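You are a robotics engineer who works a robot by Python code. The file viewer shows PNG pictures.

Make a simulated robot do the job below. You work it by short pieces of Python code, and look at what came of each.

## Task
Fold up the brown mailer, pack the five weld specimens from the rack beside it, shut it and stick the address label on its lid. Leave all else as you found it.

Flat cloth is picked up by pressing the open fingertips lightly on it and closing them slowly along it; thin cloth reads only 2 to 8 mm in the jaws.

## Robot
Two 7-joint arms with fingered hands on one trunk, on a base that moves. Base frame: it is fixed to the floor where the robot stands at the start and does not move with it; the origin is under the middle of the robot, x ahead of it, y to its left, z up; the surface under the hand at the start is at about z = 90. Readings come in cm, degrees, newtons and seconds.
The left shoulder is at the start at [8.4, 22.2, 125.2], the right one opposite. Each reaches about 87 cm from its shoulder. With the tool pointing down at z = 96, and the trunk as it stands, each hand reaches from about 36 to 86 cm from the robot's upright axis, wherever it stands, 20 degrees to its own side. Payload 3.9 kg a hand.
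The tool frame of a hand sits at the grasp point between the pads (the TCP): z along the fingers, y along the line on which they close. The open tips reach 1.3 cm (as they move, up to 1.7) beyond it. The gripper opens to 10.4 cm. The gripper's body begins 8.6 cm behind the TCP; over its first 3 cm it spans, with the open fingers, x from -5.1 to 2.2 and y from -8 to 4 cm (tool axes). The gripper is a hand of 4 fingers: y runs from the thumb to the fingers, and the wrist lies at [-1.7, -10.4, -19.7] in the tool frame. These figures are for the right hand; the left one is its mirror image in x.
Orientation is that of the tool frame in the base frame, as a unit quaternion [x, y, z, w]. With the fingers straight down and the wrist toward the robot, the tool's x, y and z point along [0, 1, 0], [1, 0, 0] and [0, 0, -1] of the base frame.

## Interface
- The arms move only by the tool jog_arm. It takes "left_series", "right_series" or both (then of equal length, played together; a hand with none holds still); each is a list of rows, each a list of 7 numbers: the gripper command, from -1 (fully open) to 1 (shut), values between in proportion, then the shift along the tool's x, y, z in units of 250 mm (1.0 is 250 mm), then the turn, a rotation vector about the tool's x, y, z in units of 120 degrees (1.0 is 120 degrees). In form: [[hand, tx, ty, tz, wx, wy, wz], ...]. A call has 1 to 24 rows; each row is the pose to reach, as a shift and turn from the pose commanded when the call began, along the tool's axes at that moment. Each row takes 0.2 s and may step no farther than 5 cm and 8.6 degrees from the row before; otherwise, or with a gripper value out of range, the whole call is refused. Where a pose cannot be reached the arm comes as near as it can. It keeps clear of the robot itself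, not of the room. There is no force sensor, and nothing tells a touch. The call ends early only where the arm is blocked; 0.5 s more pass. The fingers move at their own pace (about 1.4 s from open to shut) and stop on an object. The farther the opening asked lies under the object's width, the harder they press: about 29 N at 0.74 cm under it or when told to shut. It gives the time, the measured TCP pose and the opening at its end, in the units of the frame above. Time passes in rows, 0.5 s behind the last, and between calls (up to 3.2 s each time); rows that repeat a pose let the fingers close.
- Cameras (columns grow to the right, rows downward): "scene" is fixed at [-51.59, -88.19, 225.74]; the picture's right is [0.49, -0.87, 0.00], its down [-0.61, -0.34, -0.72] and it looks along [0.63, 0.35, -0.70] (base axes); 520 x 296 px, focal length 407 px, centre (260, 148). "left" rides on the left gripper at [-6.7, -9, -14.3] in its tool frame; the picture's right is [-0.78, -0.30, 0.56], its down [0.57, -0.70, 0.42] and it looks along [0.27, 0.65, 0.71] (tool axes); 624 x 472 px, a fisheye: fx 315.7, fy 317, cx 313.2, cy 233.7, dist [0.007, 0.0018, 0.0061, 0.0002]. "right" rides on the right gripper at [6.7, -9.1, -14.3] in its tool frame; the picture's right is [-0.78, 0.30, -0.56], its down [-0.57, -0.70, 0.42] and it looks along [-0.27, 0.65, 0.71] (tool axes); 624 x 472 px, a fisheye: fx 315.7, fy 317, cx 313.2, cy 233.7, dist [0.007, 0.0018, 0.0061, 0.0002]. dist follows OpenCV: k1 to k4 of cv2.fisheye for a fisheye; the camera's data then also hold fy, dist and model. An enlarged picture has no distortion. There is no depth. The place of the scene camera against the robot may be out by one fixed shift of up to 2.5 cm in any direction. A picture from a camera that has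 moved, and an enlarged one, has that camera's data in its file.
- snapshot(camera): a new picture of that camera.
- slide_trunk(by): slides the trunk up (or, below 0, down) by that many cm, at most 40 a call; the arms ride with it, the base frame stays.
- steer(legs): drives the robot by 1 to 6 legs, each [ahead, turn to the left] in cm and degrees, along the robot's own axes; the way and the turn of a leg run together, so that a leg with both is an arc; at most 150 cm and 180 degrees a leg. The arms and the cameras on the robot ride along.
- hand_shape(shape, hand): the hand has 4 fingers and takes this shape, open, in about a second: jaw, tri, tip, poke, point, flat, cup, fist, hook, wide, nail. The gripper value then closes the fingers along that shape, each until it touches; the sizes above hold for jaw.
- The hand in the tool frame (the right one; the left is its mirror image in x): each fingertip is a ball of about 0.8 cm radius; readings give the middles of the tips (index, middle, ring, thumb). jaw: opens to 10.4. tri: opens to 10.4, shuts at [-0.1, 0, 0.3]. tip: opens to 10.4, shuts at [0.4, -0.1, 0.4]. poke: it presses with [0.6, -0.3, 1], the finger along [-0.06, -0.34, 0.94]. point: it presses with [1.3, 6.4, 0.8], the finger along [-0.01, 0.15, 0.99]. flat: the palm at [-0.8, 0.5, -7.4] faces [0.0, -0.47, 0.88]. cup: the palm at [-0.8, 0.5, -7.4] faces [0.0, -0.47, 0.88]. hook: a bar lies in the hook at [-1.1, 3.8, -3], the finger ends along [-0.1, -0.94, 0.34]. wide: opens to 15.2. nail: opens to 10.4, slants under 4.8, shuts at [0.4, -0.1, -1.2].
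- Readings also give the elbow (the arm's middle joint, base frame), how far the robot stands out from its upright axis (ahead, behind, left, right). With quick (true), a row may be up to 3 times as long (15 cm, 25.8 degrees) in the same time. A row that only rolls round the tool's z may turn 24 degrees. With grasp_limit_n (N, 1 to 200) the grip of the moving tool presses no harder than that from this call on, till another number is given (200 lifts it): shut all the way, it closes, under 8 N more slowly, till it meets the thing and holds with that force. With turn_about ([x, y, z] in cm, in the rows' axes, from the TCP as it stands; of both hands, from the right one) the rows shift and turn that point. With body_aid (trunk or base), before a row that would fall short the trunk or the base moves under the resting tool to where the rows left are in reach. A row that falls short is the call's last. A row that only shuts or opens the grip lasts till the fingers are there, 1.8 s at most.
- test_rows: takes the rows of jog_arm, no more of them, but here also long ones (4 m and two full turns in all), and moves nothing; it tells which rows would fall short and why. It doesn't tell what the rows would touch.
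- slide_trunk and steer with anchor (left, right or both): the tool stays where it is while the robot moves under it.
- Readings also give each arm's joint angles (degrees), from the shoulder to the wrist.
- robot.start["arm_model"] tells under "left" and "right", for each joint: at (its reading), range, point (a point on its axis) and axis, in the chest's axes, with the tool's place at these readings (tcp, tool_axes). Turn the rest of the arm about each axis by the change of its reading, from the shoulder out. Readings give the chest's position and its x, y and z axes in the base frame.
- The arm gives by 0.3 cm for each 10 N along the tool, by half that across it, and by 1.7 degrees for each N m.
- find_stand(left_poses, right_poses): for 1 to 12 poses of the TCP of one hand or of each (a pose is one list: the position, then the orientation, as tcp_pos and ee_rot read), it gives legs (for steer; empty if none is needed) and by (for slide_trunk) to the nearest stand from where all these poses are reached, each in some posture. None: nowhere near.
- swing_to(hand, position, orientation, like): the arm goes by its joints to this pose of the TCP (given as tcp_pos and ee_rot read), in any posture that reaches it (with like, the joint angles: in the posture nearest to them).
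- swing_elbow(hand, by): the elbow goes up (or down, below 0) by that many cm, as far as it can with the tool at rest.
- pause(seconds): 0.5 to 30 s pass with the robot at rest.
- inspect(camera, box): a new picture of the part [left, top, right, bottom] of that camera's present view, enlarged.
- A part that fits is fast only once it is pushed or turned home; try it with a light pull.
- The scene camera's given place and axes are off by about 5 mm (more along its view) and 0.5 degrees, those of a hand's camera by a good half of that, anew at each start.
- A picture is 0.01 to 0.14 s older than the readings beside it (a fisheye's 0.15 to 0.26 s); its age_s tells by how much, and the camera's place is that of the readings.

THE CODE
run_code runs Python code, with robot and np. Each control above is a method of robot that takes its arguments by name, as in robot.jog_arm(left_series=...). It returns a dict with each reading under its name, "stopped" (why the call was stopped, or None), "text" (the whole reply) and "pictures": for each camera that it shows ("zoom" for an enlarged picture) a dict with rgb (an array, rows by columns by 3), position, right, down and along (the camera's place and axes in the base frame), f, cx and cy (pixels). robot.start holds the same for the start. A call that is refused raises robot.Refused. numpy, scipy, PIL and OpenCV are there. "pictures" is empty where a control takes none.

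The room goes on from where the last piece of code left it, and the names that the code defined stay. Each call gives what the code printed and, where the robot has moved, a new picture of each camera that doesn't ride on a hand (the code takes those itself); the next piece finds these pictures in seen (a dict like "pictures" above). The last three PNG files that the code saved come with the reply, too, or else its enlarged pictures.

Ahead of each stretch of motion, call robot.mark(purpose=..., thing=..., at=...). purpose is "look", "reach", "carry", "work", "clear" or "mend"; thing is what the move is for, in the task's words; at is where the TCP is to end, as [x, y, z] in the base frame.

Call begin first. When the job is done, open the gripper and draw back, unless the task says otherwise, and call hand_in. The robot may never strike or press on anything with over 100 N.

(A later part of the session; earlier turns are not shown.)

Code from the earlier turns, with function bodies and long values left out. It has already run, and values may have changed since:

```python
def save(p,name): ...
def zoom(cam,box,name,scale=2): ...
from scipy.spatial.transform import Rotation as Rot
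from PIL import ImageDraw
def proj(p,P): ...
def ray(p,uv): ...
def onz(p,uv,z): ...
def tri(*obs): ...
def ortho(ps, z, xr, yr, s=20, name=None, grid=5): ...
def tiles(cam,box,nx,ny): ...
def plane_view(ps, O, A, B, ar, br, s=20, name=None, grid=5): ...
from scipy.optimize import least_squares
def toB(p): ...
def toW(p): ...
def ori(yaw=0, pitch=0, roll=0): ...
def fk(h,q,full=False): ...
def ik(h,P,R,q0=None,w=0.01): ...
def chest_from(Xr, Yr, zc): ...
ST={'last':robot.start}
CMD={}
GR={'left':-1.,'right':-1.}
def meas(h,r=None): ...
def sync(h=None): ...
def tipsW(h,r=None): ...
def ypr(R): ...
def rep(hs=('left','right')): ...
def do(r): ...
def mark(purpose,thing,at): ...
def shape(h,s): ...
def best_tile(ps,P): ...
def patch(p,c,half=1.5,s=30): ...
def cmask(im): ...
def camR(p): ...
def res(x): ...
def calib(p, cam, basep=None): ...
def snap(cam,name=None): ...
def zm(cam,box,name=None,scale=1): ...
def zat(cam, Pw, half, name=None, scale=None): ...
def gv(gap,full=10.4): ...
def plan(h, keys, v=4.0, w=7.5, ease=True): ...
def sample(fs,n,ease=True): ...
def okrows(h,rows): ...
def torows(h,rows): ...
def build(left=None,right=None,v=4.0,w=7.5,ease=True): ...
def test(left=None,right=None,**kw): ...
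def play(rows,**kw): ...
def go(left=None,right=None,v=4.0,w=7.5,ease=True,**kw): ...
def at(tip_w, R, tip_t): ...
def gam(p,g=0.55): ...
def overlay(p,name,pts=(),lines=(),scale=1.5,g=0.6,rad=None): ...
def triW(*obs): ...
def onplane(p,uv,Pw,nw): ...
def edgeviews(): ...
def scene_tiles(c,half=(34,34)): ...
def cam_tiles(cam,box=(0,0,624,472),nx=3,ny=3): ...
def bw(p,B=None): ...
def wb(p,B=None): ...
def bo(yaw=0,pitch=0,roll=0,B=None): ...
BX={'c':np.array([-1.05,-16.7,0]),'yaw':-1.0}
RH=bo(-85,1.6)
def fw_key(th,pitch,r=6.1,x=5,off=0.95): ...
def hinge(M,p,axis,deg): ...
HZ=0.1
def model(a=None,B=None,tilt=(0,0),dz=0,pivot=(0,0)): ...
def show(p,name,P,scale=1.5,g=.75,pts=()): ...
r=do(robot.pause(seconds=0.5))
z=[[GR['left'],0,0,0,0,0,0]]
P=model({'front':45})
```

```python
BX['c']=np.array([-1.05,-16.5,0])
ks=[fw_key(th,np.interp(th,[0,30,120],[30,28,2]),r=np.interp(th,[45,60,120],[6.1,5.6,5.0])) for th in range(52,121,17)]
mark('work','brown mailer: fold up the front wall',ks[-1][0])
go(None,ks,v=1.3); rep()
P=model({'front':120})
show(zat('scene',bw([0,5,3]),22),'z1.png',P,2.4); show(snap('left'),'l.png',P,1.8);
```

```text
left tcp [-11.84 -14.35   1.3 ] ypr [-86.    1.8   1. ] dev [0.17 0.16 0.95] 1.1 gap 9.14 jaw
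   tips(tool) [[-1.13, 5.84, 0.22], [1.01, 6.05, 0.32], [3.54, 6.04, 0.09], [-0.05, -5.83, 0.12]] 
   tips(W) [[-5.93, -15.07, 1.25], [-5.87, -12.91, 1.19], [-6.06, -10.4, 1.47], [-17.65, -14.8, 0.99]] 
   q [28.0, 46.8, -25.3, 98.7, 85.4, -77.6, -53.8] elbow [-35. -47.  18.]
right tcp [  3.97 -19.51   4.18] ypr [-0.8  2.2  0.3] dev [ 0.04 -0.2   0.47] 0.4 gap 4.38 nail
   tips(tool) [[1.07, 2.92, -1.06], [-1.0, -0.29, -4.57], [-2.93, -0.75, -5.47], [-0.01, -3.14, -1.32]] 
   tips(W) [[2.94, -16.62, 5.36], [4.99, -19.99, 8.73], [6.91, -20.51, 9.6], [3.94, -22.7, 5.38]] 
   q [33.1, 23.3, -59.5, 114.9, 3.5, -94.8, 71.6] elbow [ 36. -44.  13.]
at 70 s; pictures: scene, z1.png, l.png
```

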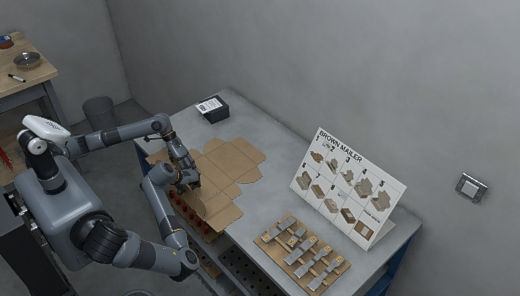

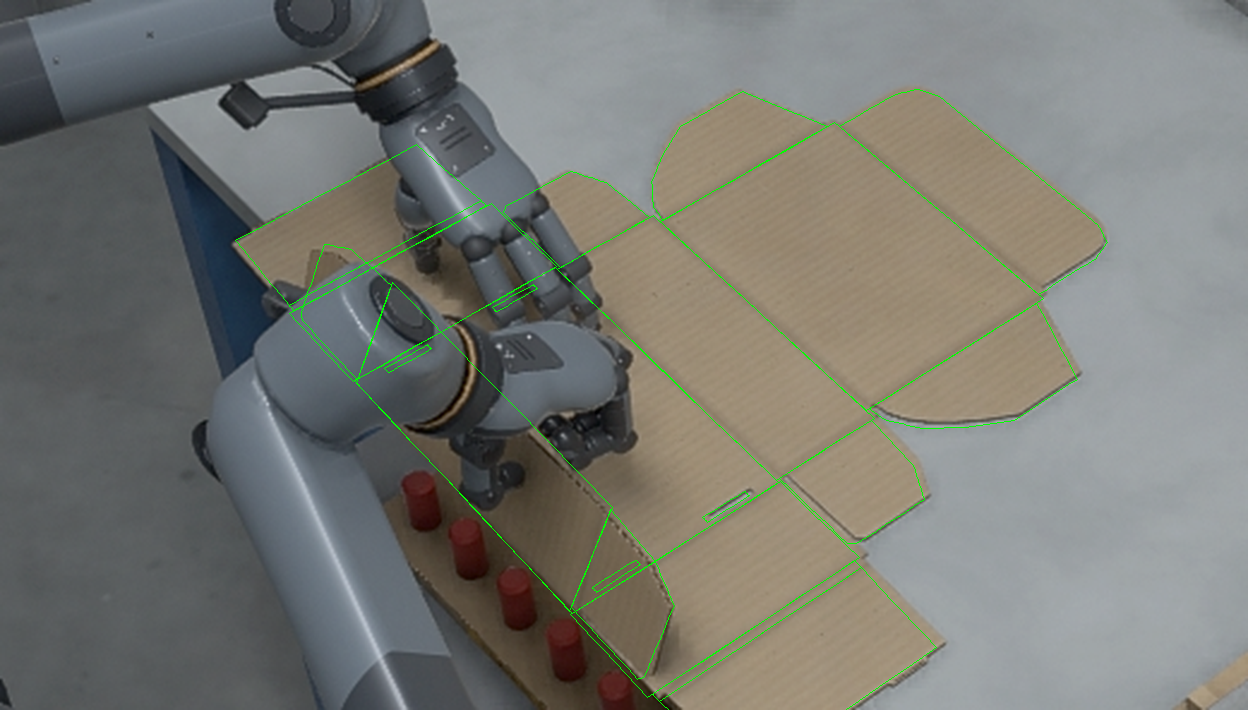

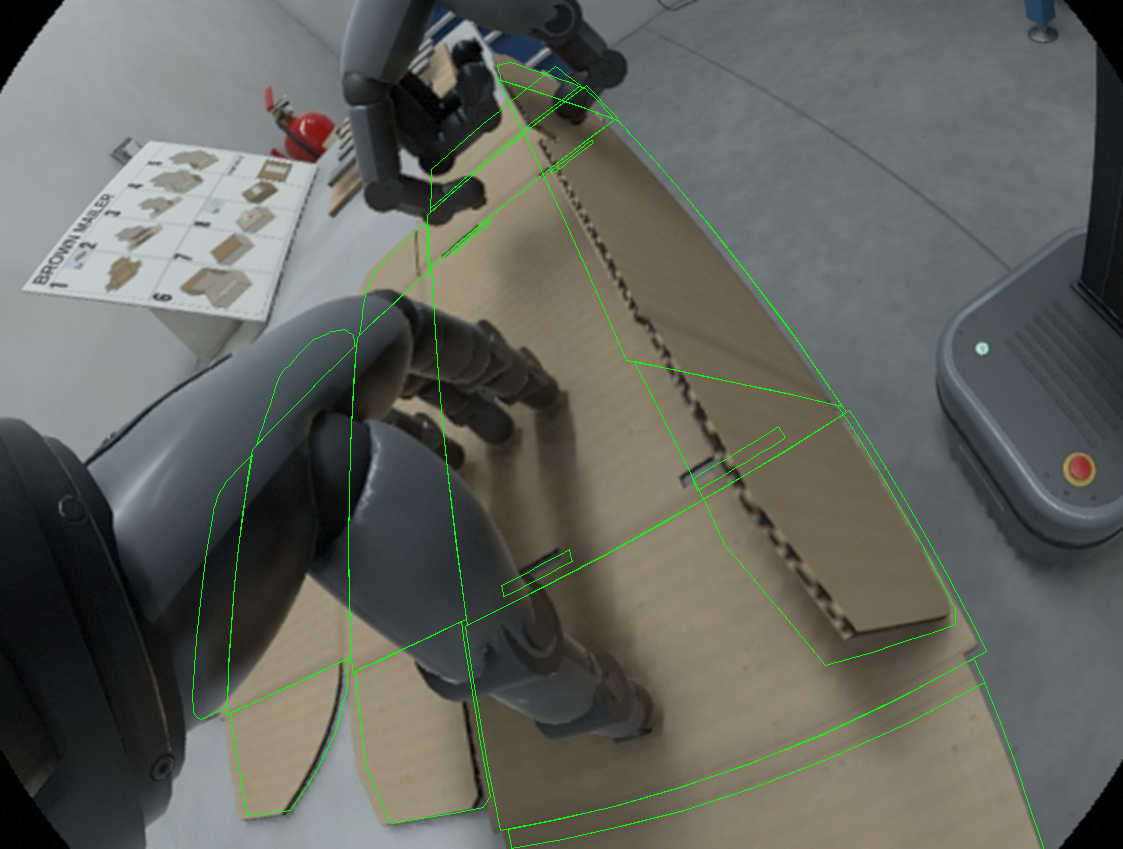

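```python
ks=[fw_key(th,np.interp(th,[0,30,120],[30,28,2]),r=np.interp(th,[45,70,120],[6.1,5.8,5.2])) for th in (103,86,70)]
mark('work','brown mailer: let the front wall spring back',ks[-1][0])
go(None,ks,v=2); rep()
P=model({'front':75})
show(zat('scene',bw([0,5,3]),22),'z1.png',P,2.4); show(snap('left'),'l.png',P,1.8);
```

```text
left tcp [-11.88 -14.33   1.32] ypr [-86.3   1.7   1. ] dev [0.13 0.18 0.97] 1.1 gap 9.08 jaw
   tips(tool) [[-1.13, 5.84, 0.22], [1.01, 6.05, 0.32], [3.54, 6.04, 0.09], [-0.07, -5.85, 0.13]] 
   tips(W) [[-5.97, -15.07, 1.25], [-5.9, -12.92, 1.2], [-6.08, -10.4, 1.47], [-17.71, -14.78, 1.01]] 
   q [28.0, 46.8, -25.2, 98.6, 85.6, -77.7, -54.1] elbow [-35. -47.  18.]
right tcp [  3.77 -23.66   4.97] ypr [-0.9 16.4  0.4] dev [-0.09  0.01  0.14] 0.4 gap 4.42 nail
   tips(tool) [[1.07, 2.92, -1.06], [-1.0, -0.29, -4.57], [-2.93, -0.75, -5.47], [-0.09, -3.04, -1.25]] 
   tips(W) [[2.74, -21.14, 6.82], [4.77, -25.24, 9.27], [6.7, -25.96, 9.99], [3.81, -26.93, 5.31]] 
   q [28.8, 27.7, -71.0, 122.4, -17.3, -94.1, 80.2] elbow [ 38. -47.  12.]
at 74 s; pictures: scene, z1.png, l.png
```

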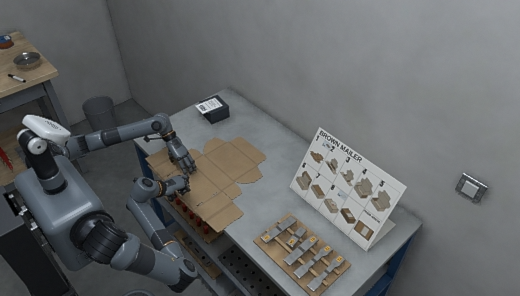

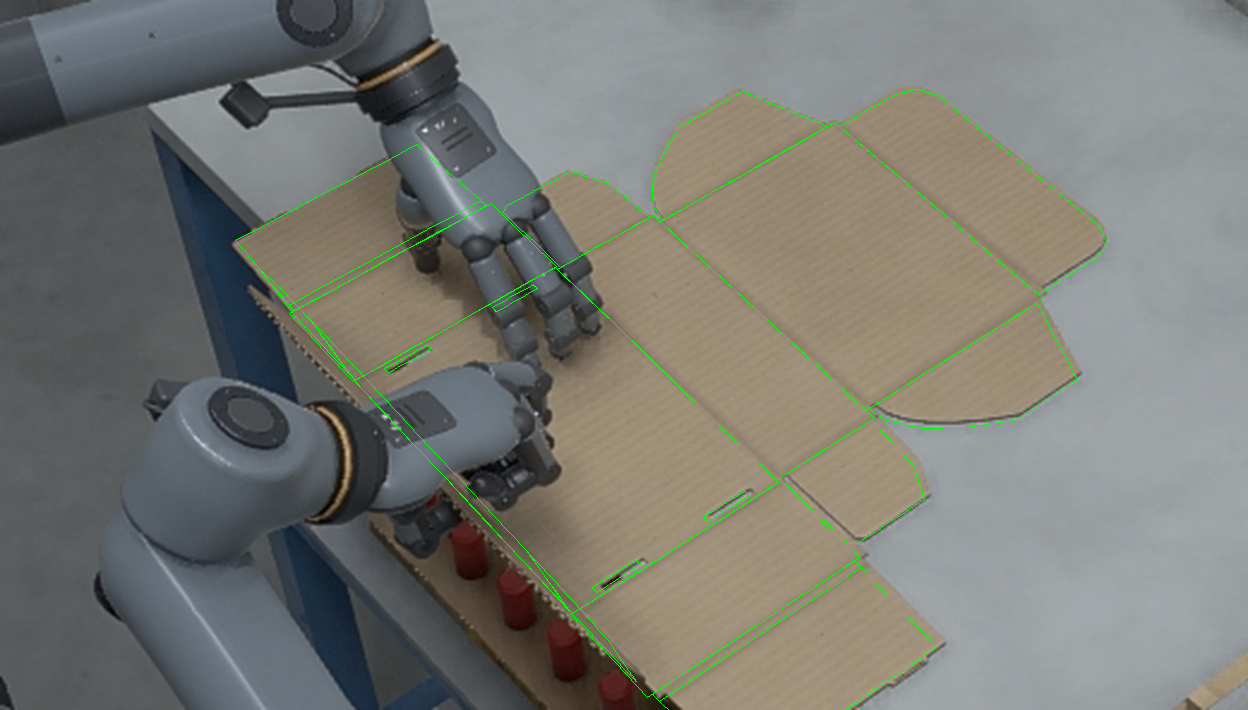

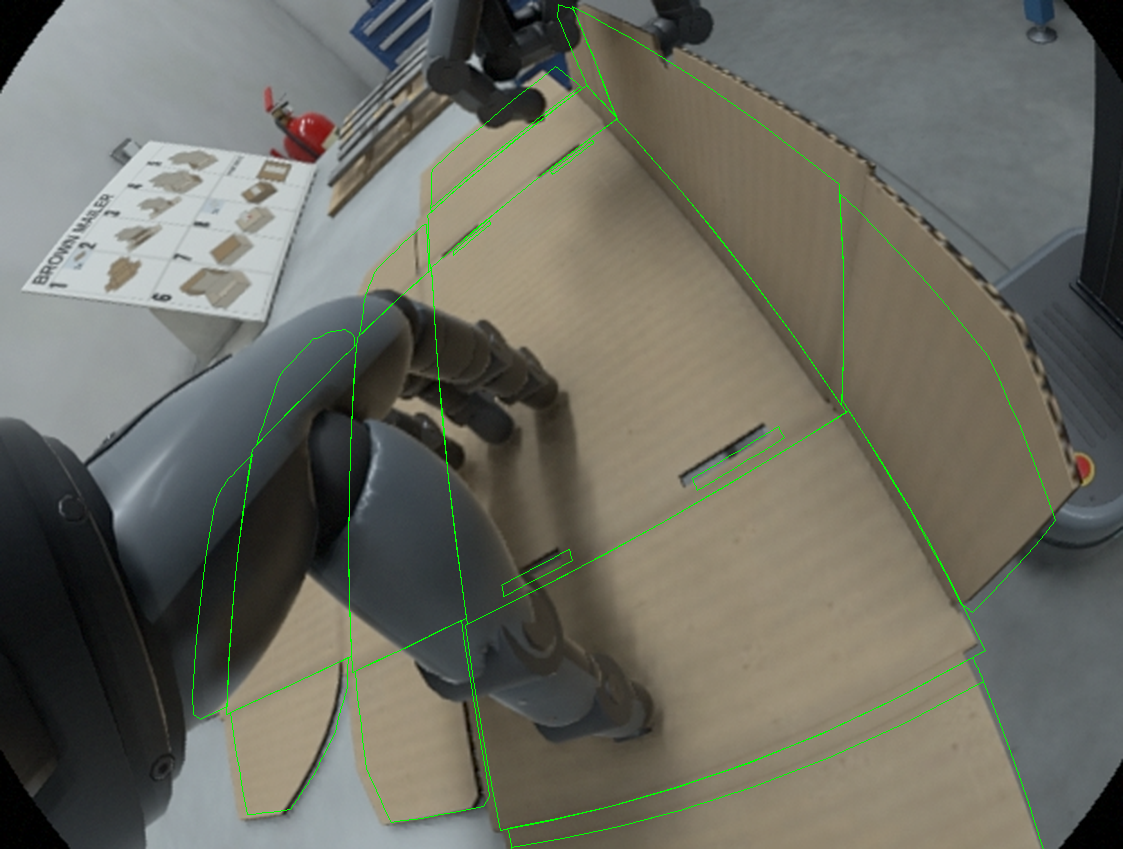

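```python
tt=tipsW('right')[3]
overlay(zat('right',tt,3),'z1.png'); overlay(zat('scene',tt,4),'z2.png',scale=2); overlay(zat('left',tt,4),'z3.png');
```

```text
at 80 s; pictures: z1.png, z2.png, z3.png
```

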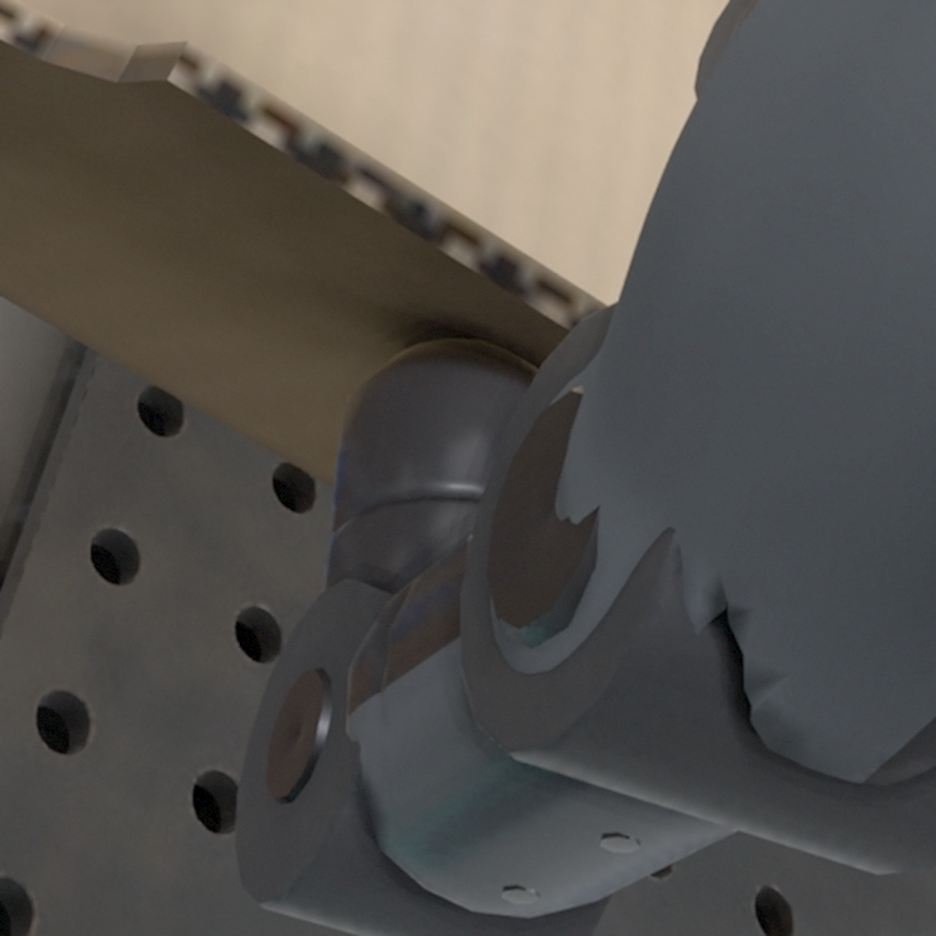

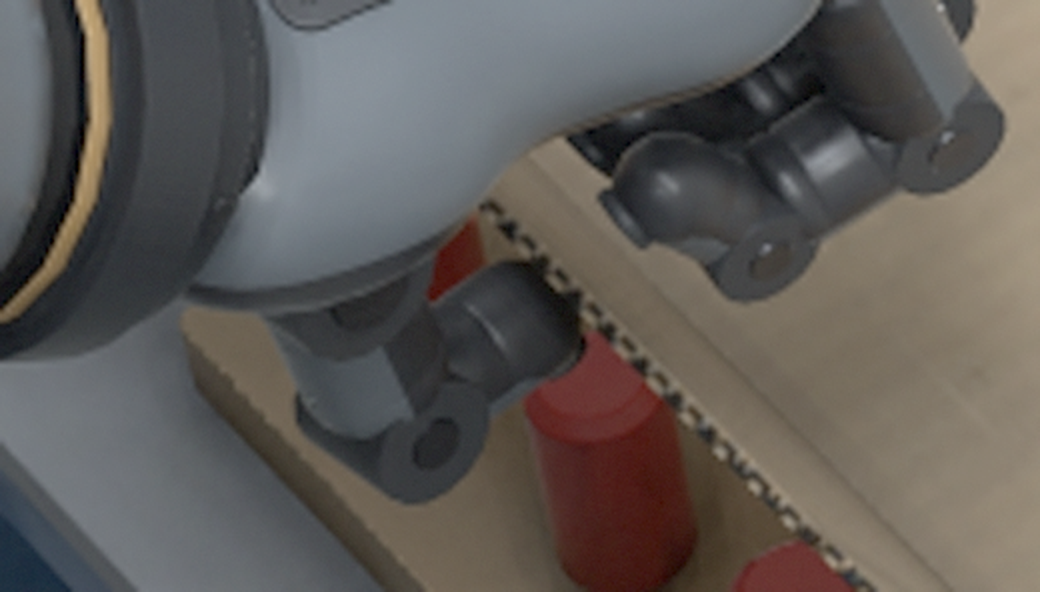

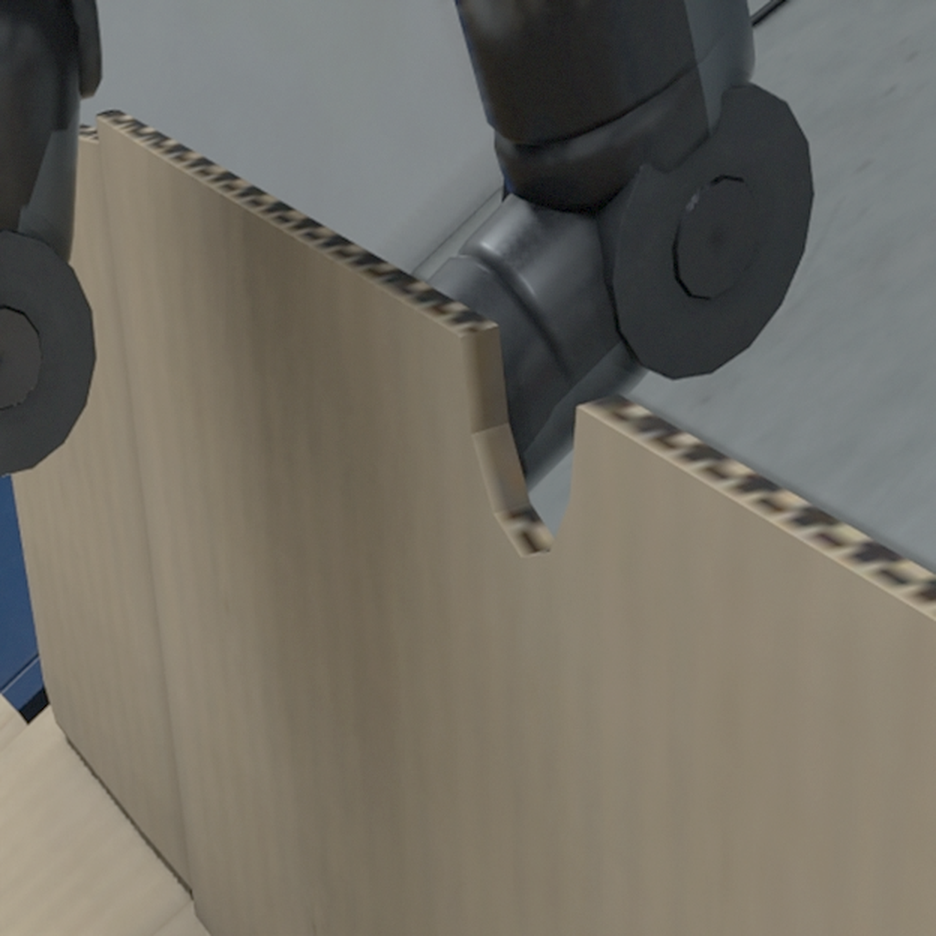

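```python
def fwp(th): return np.interp(th,[0,30,120,160],[30,28,2,0])
ks=[fw_key(th,fwp(th),r=np.interp(th,[70,120,160],[5.9,5.7,5.9]),off=np.interp(th,[90,130],[.95,1.1])) for th in (85,100,115,130,145,160)]
mark('work','brown mailer: crease the front wall',ks[-1][0])
go(None,ks,v=1.5); rep()
P=model({'front':155}); show(snap('left'),'l.png',P,1.8);
ks=[fw_key(th,fwp(th),r=6.0,off=1.0) for th in (140,120,100,80,60)]
mark('work','brown mailer: let the front wall spring back',ks[-1][0])
go(None,ks,v=2.5); rep(['right'])
P=model({'front':80})
show(zat('scene',bw([0,5,3]),22),'z1.png',P,2.4); show(snap('left'),'z2.png',P,1.8);
```

```text
left tcp [-12.05 -14.38   1.36] ypr [-86.3   1.8   1.2] dev [-0.04  0.13  1.01] 1.2 gap 9.15 jaw
   tips(tool) [[-1.13, 5.84, 0.22], [1.09, 5.89, 0.41], [3.54, 6.04, 0.09], [0.12, -5.8, 0.1]] 
   tips(W) [[-6.15, -15.12, 1.3], [-6.24, -12.9, 1.16], [-6.26, -10.45, 1.53], [-17.84, -14.63, 1.08]] 
   q [27.9, 46.8, -25.3, 98.5, 85.4, -77.5, -54.1] elbow [-35. -47.  18.]
right tcp [  3.86 -16.2    2.95] ypr [-0.7 -0.1  0.4] dev [-0.13 -0.33  1.1 ] 0.5 gap 4.54 nail
   tips(tool) [[1.07, 2.92, -1.06], [-1.0, -0.29, -4.57], [-2.93, -0.75, -5.47], [-0.12, -3.16, -1.33]] 
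   tips(W) [[2.83, -13.27, 4.01], [4.89, -16.49, 7.51], [6.82, -16.97, 8.4], [3.95, -19.36, 4.29]] 
   q [35.8, 21.9, -56.9, 107.3, 8.4, -90.6, 69.0] elbow [ 35. -43.  14.]
right tcp [  4.   -24.75   4.59] ypr [-1.  19.5  0.3] dev [ 0.16 -0.11  0.03] 0.4 gap 4.36 nail
   tips(tool) [[1.07, 2.92, -1.06], [-1.0, -0.29, -4.57], [-2.93, -0.75, -5.47], [0.04, -3.06, -1.3]] 
   tips(W) [[2.98, -22.33, 6.57], [4.99, -26.56, 8.79], [6.92, -27.33, 9.48], [3.91, -28.07, 4.79]] 
   q [28.4, 28.9, -74.3, 123.0, -21.9, -94.1, 82.9] elbow [ 38. -47.  12.]
at 86 s; pictures: scene, l.png, z1.png, z2.png
```

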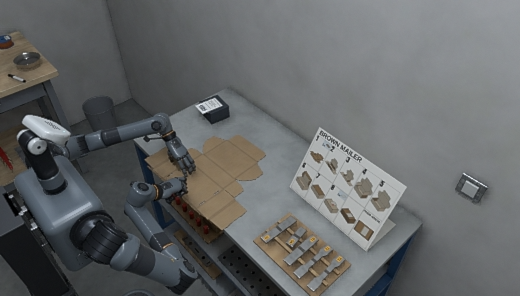

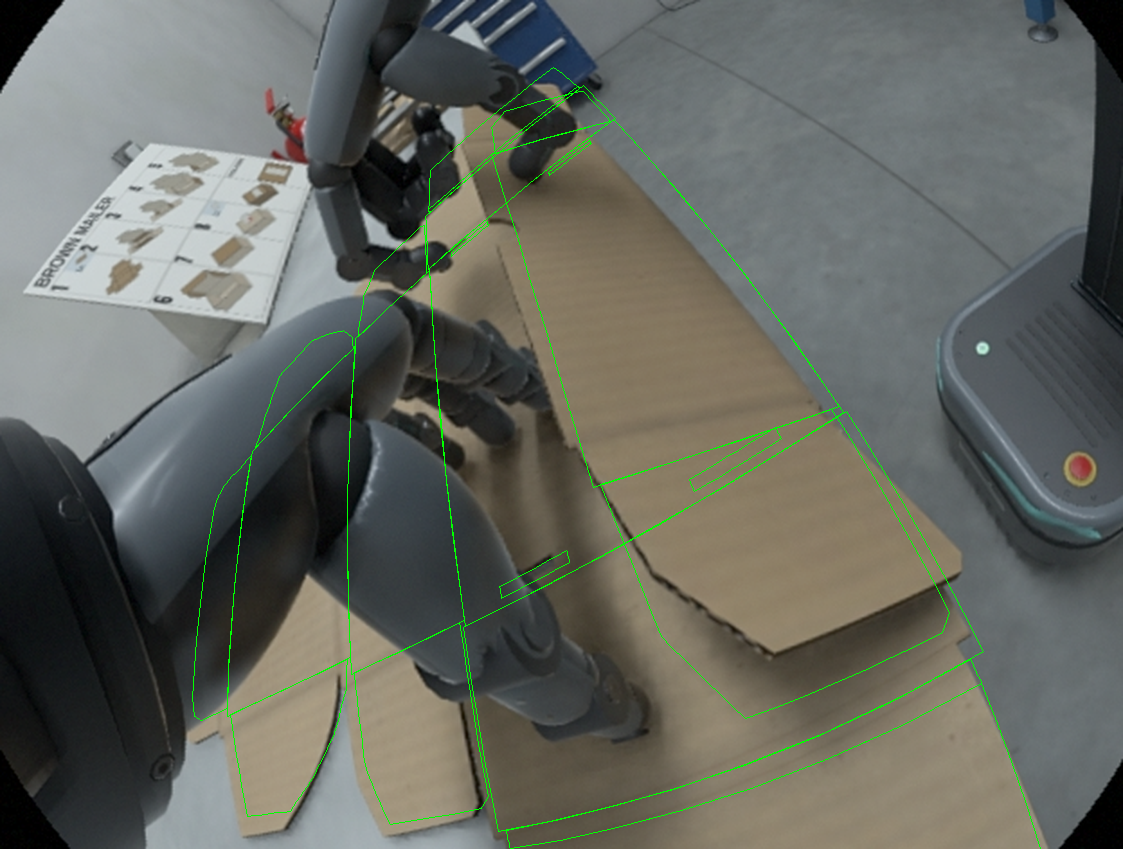

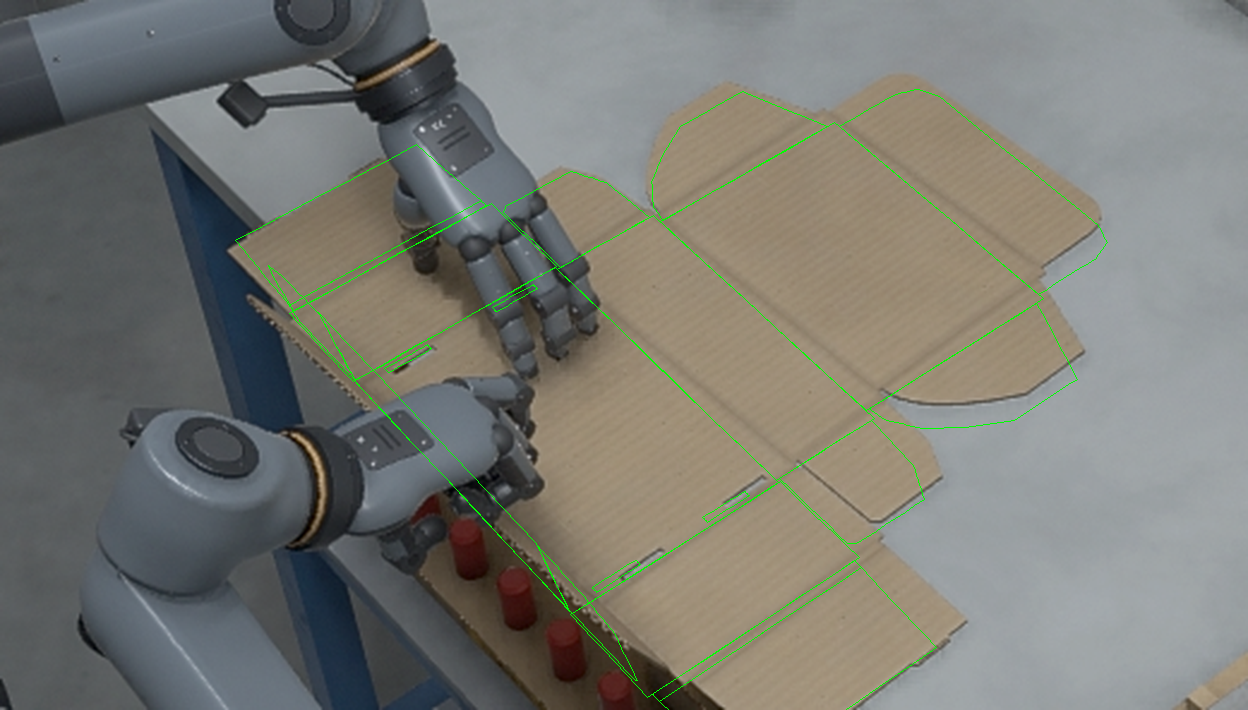

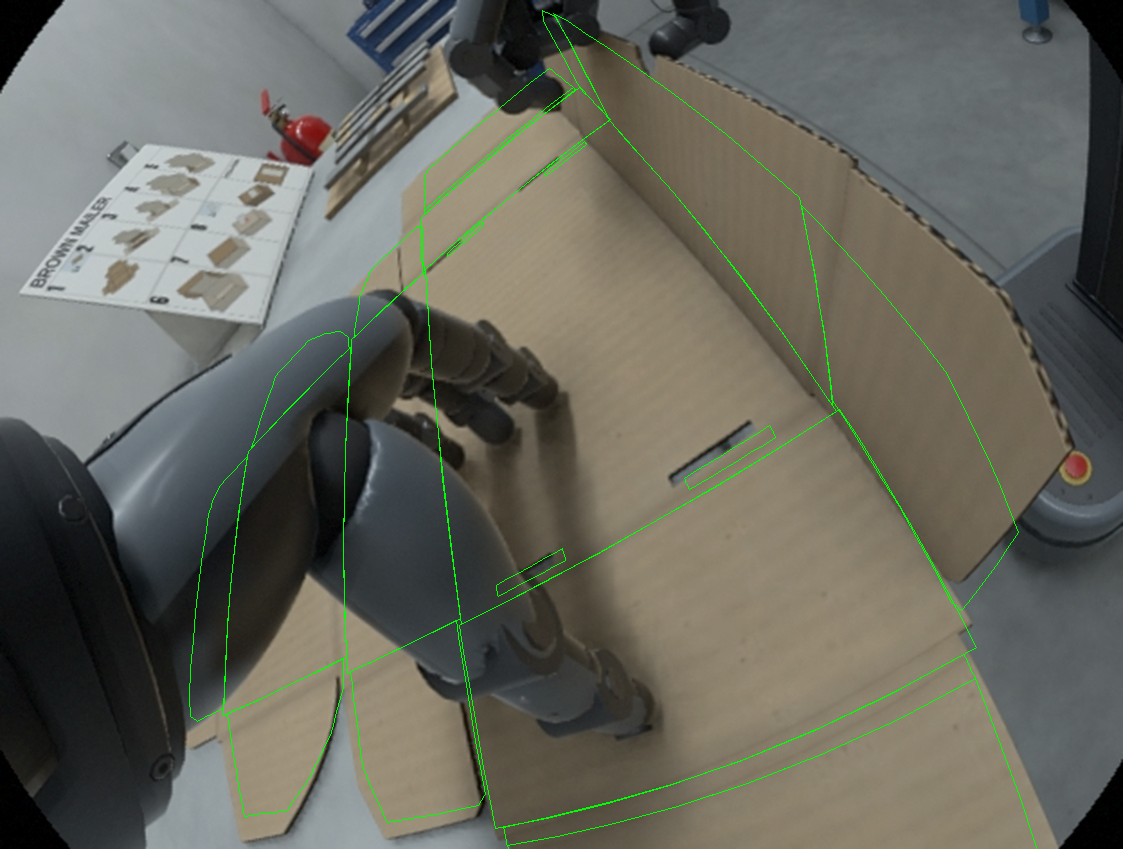

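```python
def fit(obs,a0,free,B0=None,verbose=True,extra=None):
    # obs: (picture, scale, panel, vertex, (u,v)); free: names of angles and of cx, cy, yaw, tx, ty, dz
    B0=B0 or BX; st=dict(a0); st.setdefault('tx',0);st.setdefault('ty',0);st.setdefault('dz',0); st.update(cx=B0['c'][0],cy=B0['c'][1],yaw=B0['yaw'])
    def mk(x):
        s=dict(st); s.update(zip(free,x)); B={'c':np.array([s['cx'],s['cy'],0]),'yaw':s['yaw']}
        return s,B,model(s,B,(s['tx'],s['ty']),s['dz'])
    def f(x):
        P=mk(x)[2]; out=[]
        for p,sc,n,i,uv in obs:
            o,d=ray(p,np.array(uv)/sc-.5); v=toB(P[n][i])-o; out+=list(v-d*(v@d))
        return np.array(out)
    s=least_squares(f,[st.get(k,0) for k in free],loss='soft_l1',f_scale=.2); S,B,P=mk(s.x)
    if verbose: print({k:round(float(v),2) for k,v in zip(free,s.x)},'res',np.round(np.linalg.norm(s.fun.reshape(-1,3),axis=1),2))
    return S,B,P
def label(p,name,P,keys,scale=1.5,g=.75,lines=True):
    im=overlay(p,name,[],[P[k] for k in keys] if lines else [],scale,g); d=ImageDraw.Draw(im)
    for k in keys:
        for i,v in enumerate(P[k][:-1]):
            u=(proj(p,toB(v))+.5)*scale; d.text((u[0]+2,u[1]+2),'%s%d'%(k,i),fill=(255,0,0))
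    im.save(name)
ps=zat('scene',bw([0,5,3]),22); pl=snap('left'); pr=snap('right')
overlay(ps,'z1.png',scale=2.4,g=.8); overlay(pl,'l.png',scale=2,g=.8); overlay(pr,'r.png',scale=2,g=.8);
```

```text
at 89 s; pictures: z1.png, l.png, r.png
```

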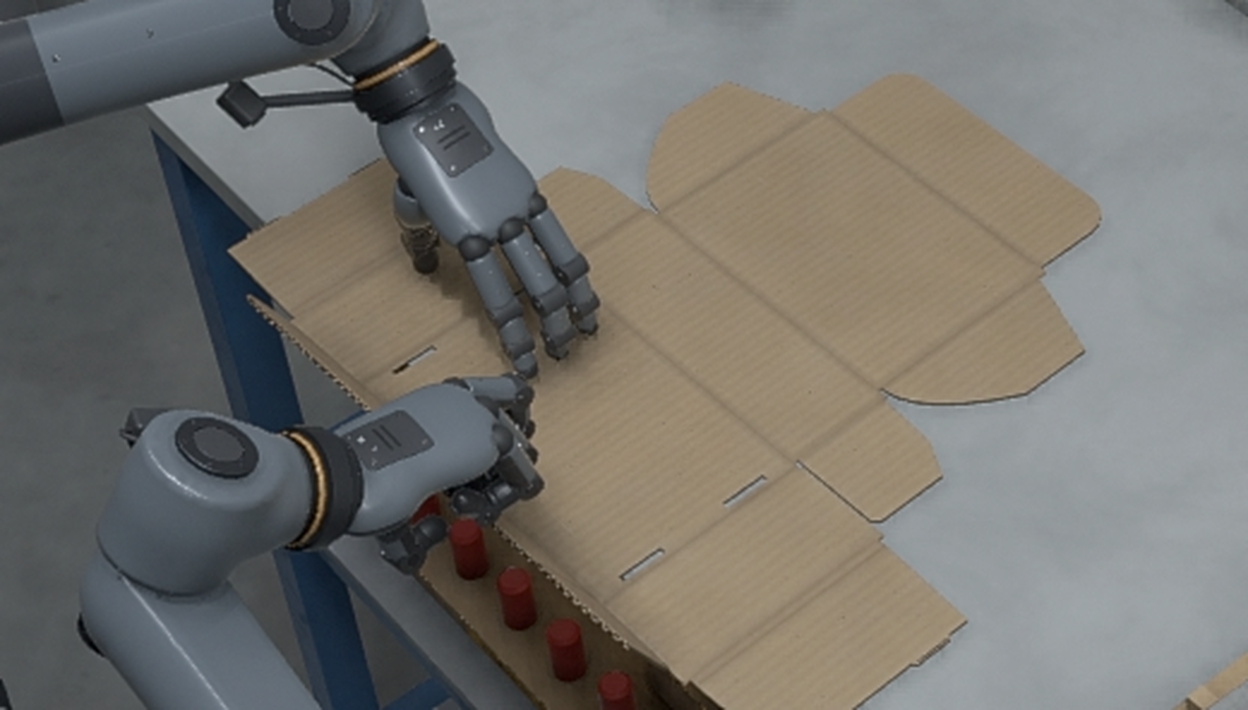

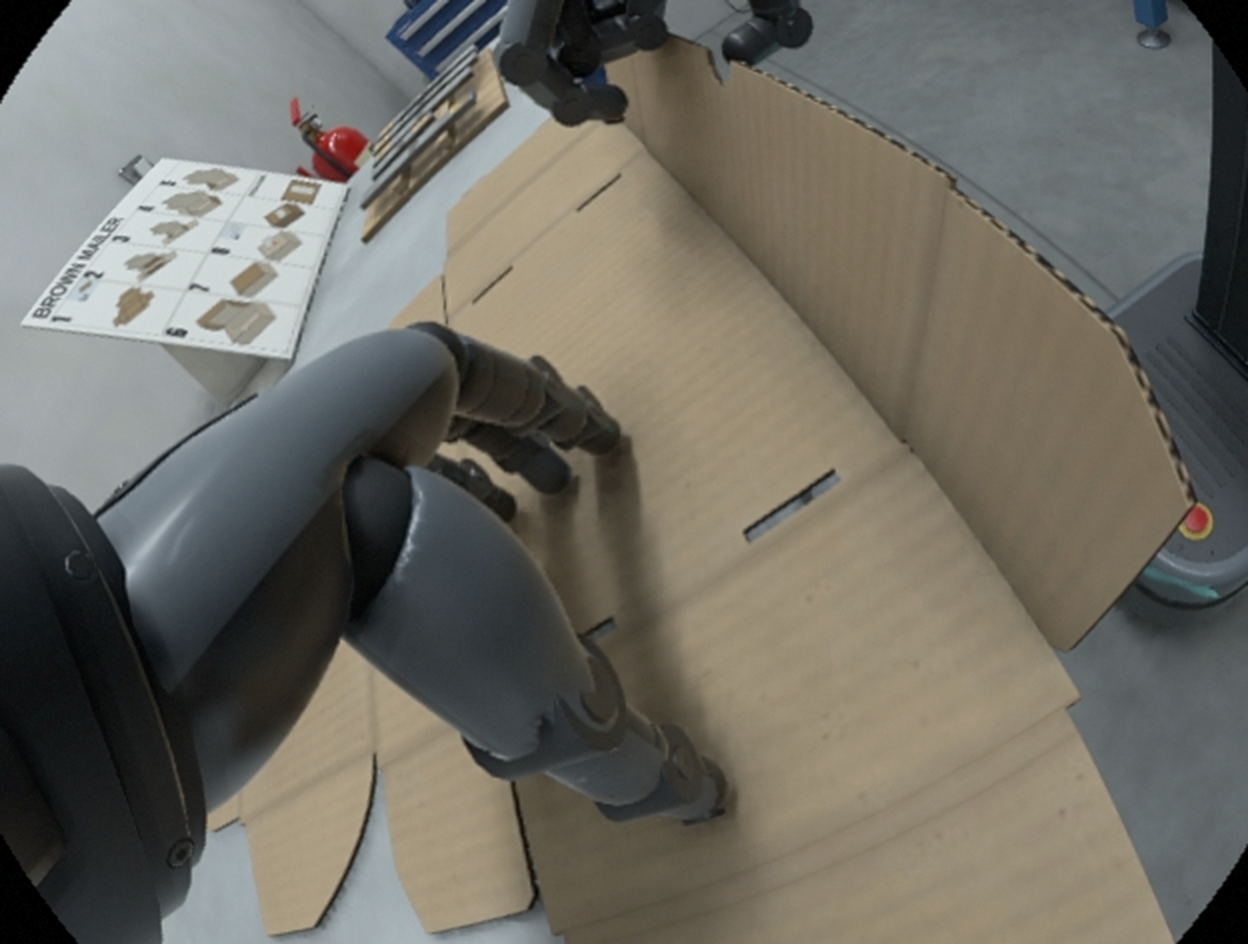

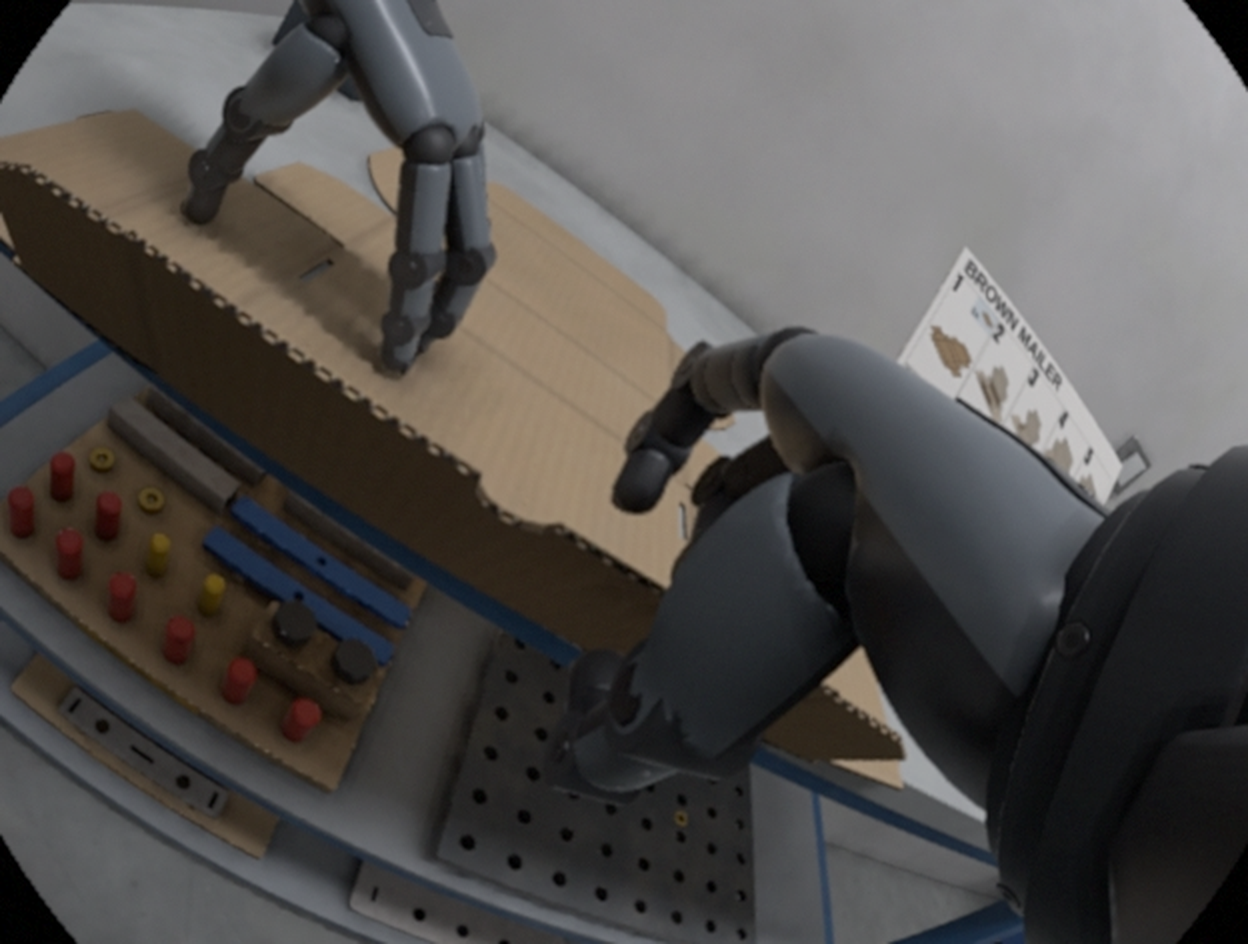

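```python
HZ=0.17
ob=[(pl,2,'slotL0',0,(833,469)),(pl,2,'slotL0',2,(748,543)),(pl,2,'front',3,(948,178)),(pl,2,'feL',3,(1194,502)),(pl,2,'feL',4,(1115,335)),(pl,2,'feL',1,(1056,648)),(pl,2,'sideL',1,(1080,699)),(pl,2,'beL',3,(428,933)),(pl,2,'dustL',4,(316,929)),(pl,2,'dustL',5,(267,935)),
(ps,2.4,'inR',2,(966,623)),(ps,2.4,'beR',3,(942,477)),(ps,2.4,'dustR',5,(1084,351)),(ps,2.4,'dustR',4,(1028,393)),(ps,2.4,'dustL',5,(727,83)),(ps,2.4,'inL',1,(229,250)),(ps,2.4,'feL',3,(249,297))]
S,B,P=fit(ob,{'front':67},['cx','cy','yaw','front','feL'])
show(pl,'l.png',P,2); show(pr,'r.png',P,2);
a=zat('left',bw([-11.6,-7.5,.3],B),2.5); show(a,'z1.png',P);
```

```text
{'cx': -0.97, 'cy': -15.4, 'yaw': 2.17, 'front': 63.51, 'feL': -1.9} res [0.16 0.16 0.05 0.1  0.13 0.16 0.07 0.2  0.32 0.33 0.24 0.19 0.19 0.07
 0.34 0.35 0.39]
at 92 s; pictures: l.png, r.png, z1.png
```

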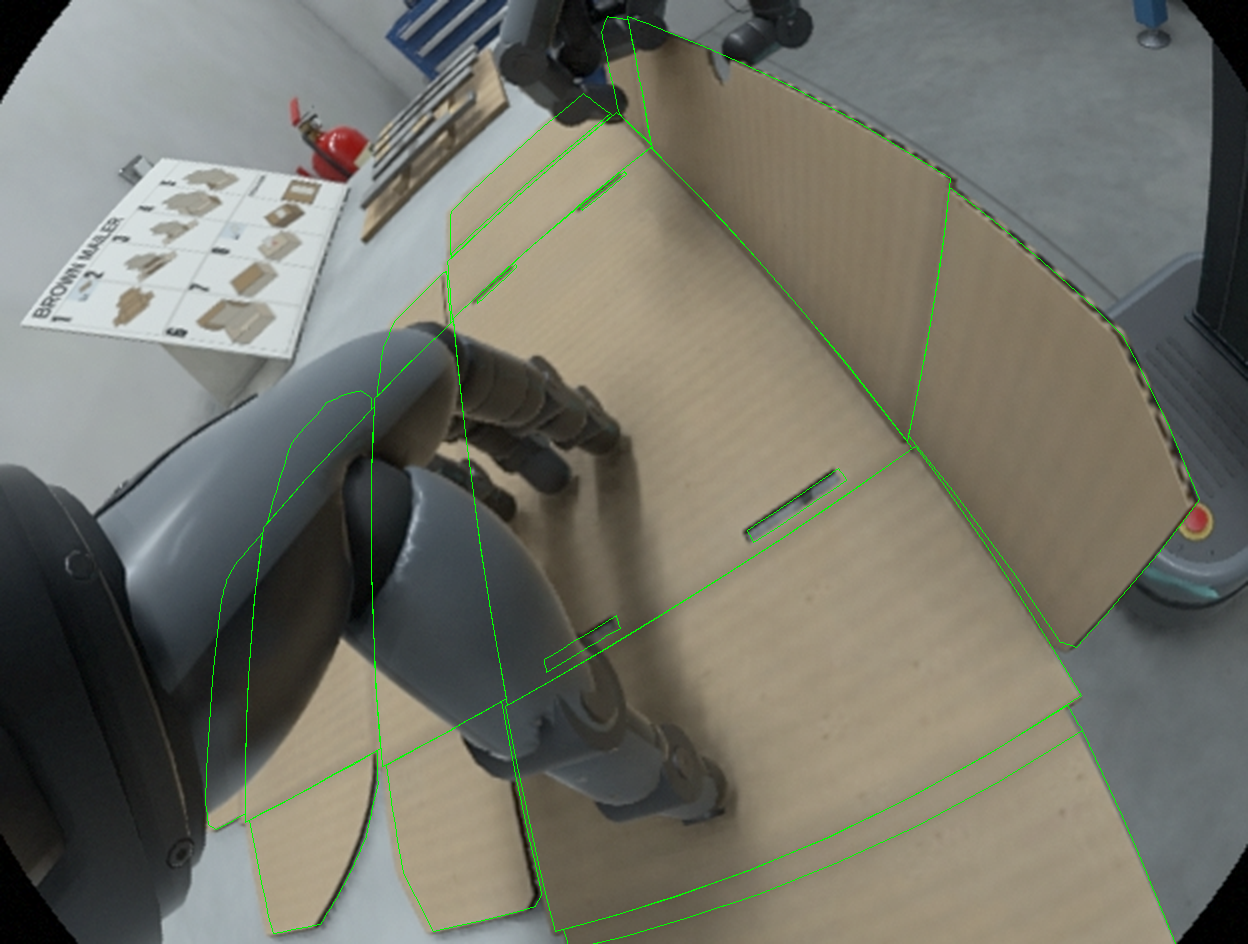

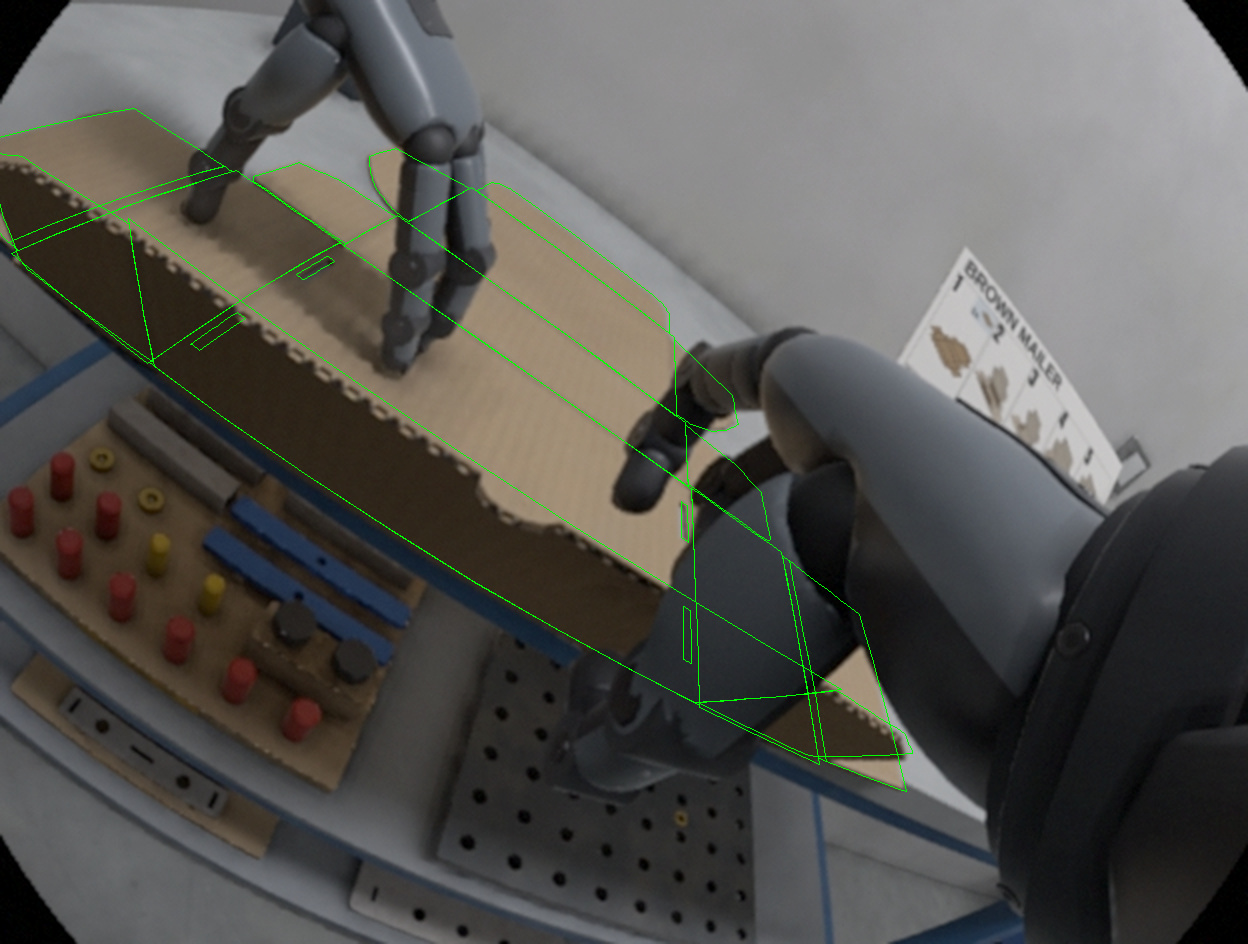

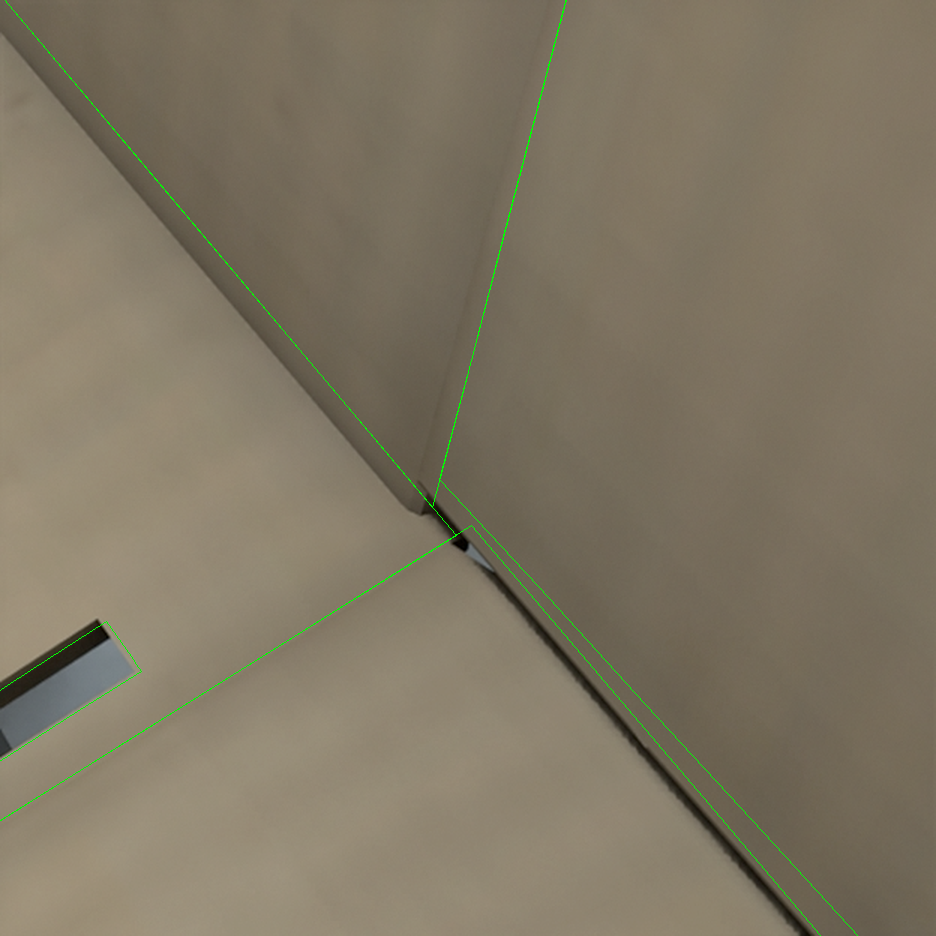

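```python
BX=B
ks=[fw_key(th,fwp(th),r=6.2,off=np.interp(th,[90,130],[.95,1.1]),x=4) for th in (62,80,100,115,130,145)]
mark('work','brown mailer: crease the front wall',ks[-1][0])
go(None,ks,v=2); rep()
p1=snap('left')
do(robot.pause(seconds=30)); rep(['right'])
p2=snap('left')
P=model({'front':140}); show(p1,'l.png',P,1.5); show(p2,'z1.png',P,1.5);
```

```text
left tcp [-12.05 -14.31   1.31] ypr [-86.1   1.6   1. ] dev [-0.04  0.19  0.96] 1.0 gap 9.05 jaw
   tips(tool) [[-1.13, 5.84, 0.22], [1.14, 6.03, 0.45], [3.54, 6.04, 0.09], [0.01, -5.75, 0.1]] 
   tips(W) [[-6.15, -15.04, 1.23], [-6.1, -12.76, 1.05], [-6.27, -10.37, 1.45], [-17.79, -14.69, 1.05]] 
   q [27.9, 46.8, -25.4, 98.6, 85.2, -77.5, -53.9] elbow [-35. -47.  18.]
right tcp [  3.01 -15.36   3.74] ypr [2.3 0.8 0.1] dev [-0.05 -0.13  0.44] 0.2 gap 4.49 nail
   tips(tool) [[1.07, 2.92, -1.06], [-1.16, -0.32, -4.49], [-2.93, -0.75, -5.47], [0.01, -3.26, -1.28]] 
   tips(W) [[1.82, -12.5, 4.84], [4.19, -15.7, 8.22], [5.98, -16.07, 9.19], [3.13, -18.64, 4.97]] 
   q [38.2, 22.5, -57.9, 106.5, 9.9, -88.6, 68.0] elbow [ 35. -42.  14.]
right tcp [  3.   -15.35   3.56] ypr [2.3 0.8 0.1] dev [-0.05 -0.12  0.26] 0.2 gap 4.39 nail
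   tips(tool) [[1.07, 2.92, -1.06], [-1.16, -0.32, -4.49], [-2.93, -0.75, -5.47], [-0.05, -3.16, -1.3]] 
   tips(W) [[1.82, -12.49, 4.66], [4.19, -15.69, 8.04], [5.98, -16.06, 9.01], [3.18, -18.52, 4.82]] 
   q [38.3, 22.5, -57.9, 106.5, 9.9, -88.5, 67.9] elbow [ 35. -42.  14.]
at 125 s; pictures: scene, l.png, z1.png
```

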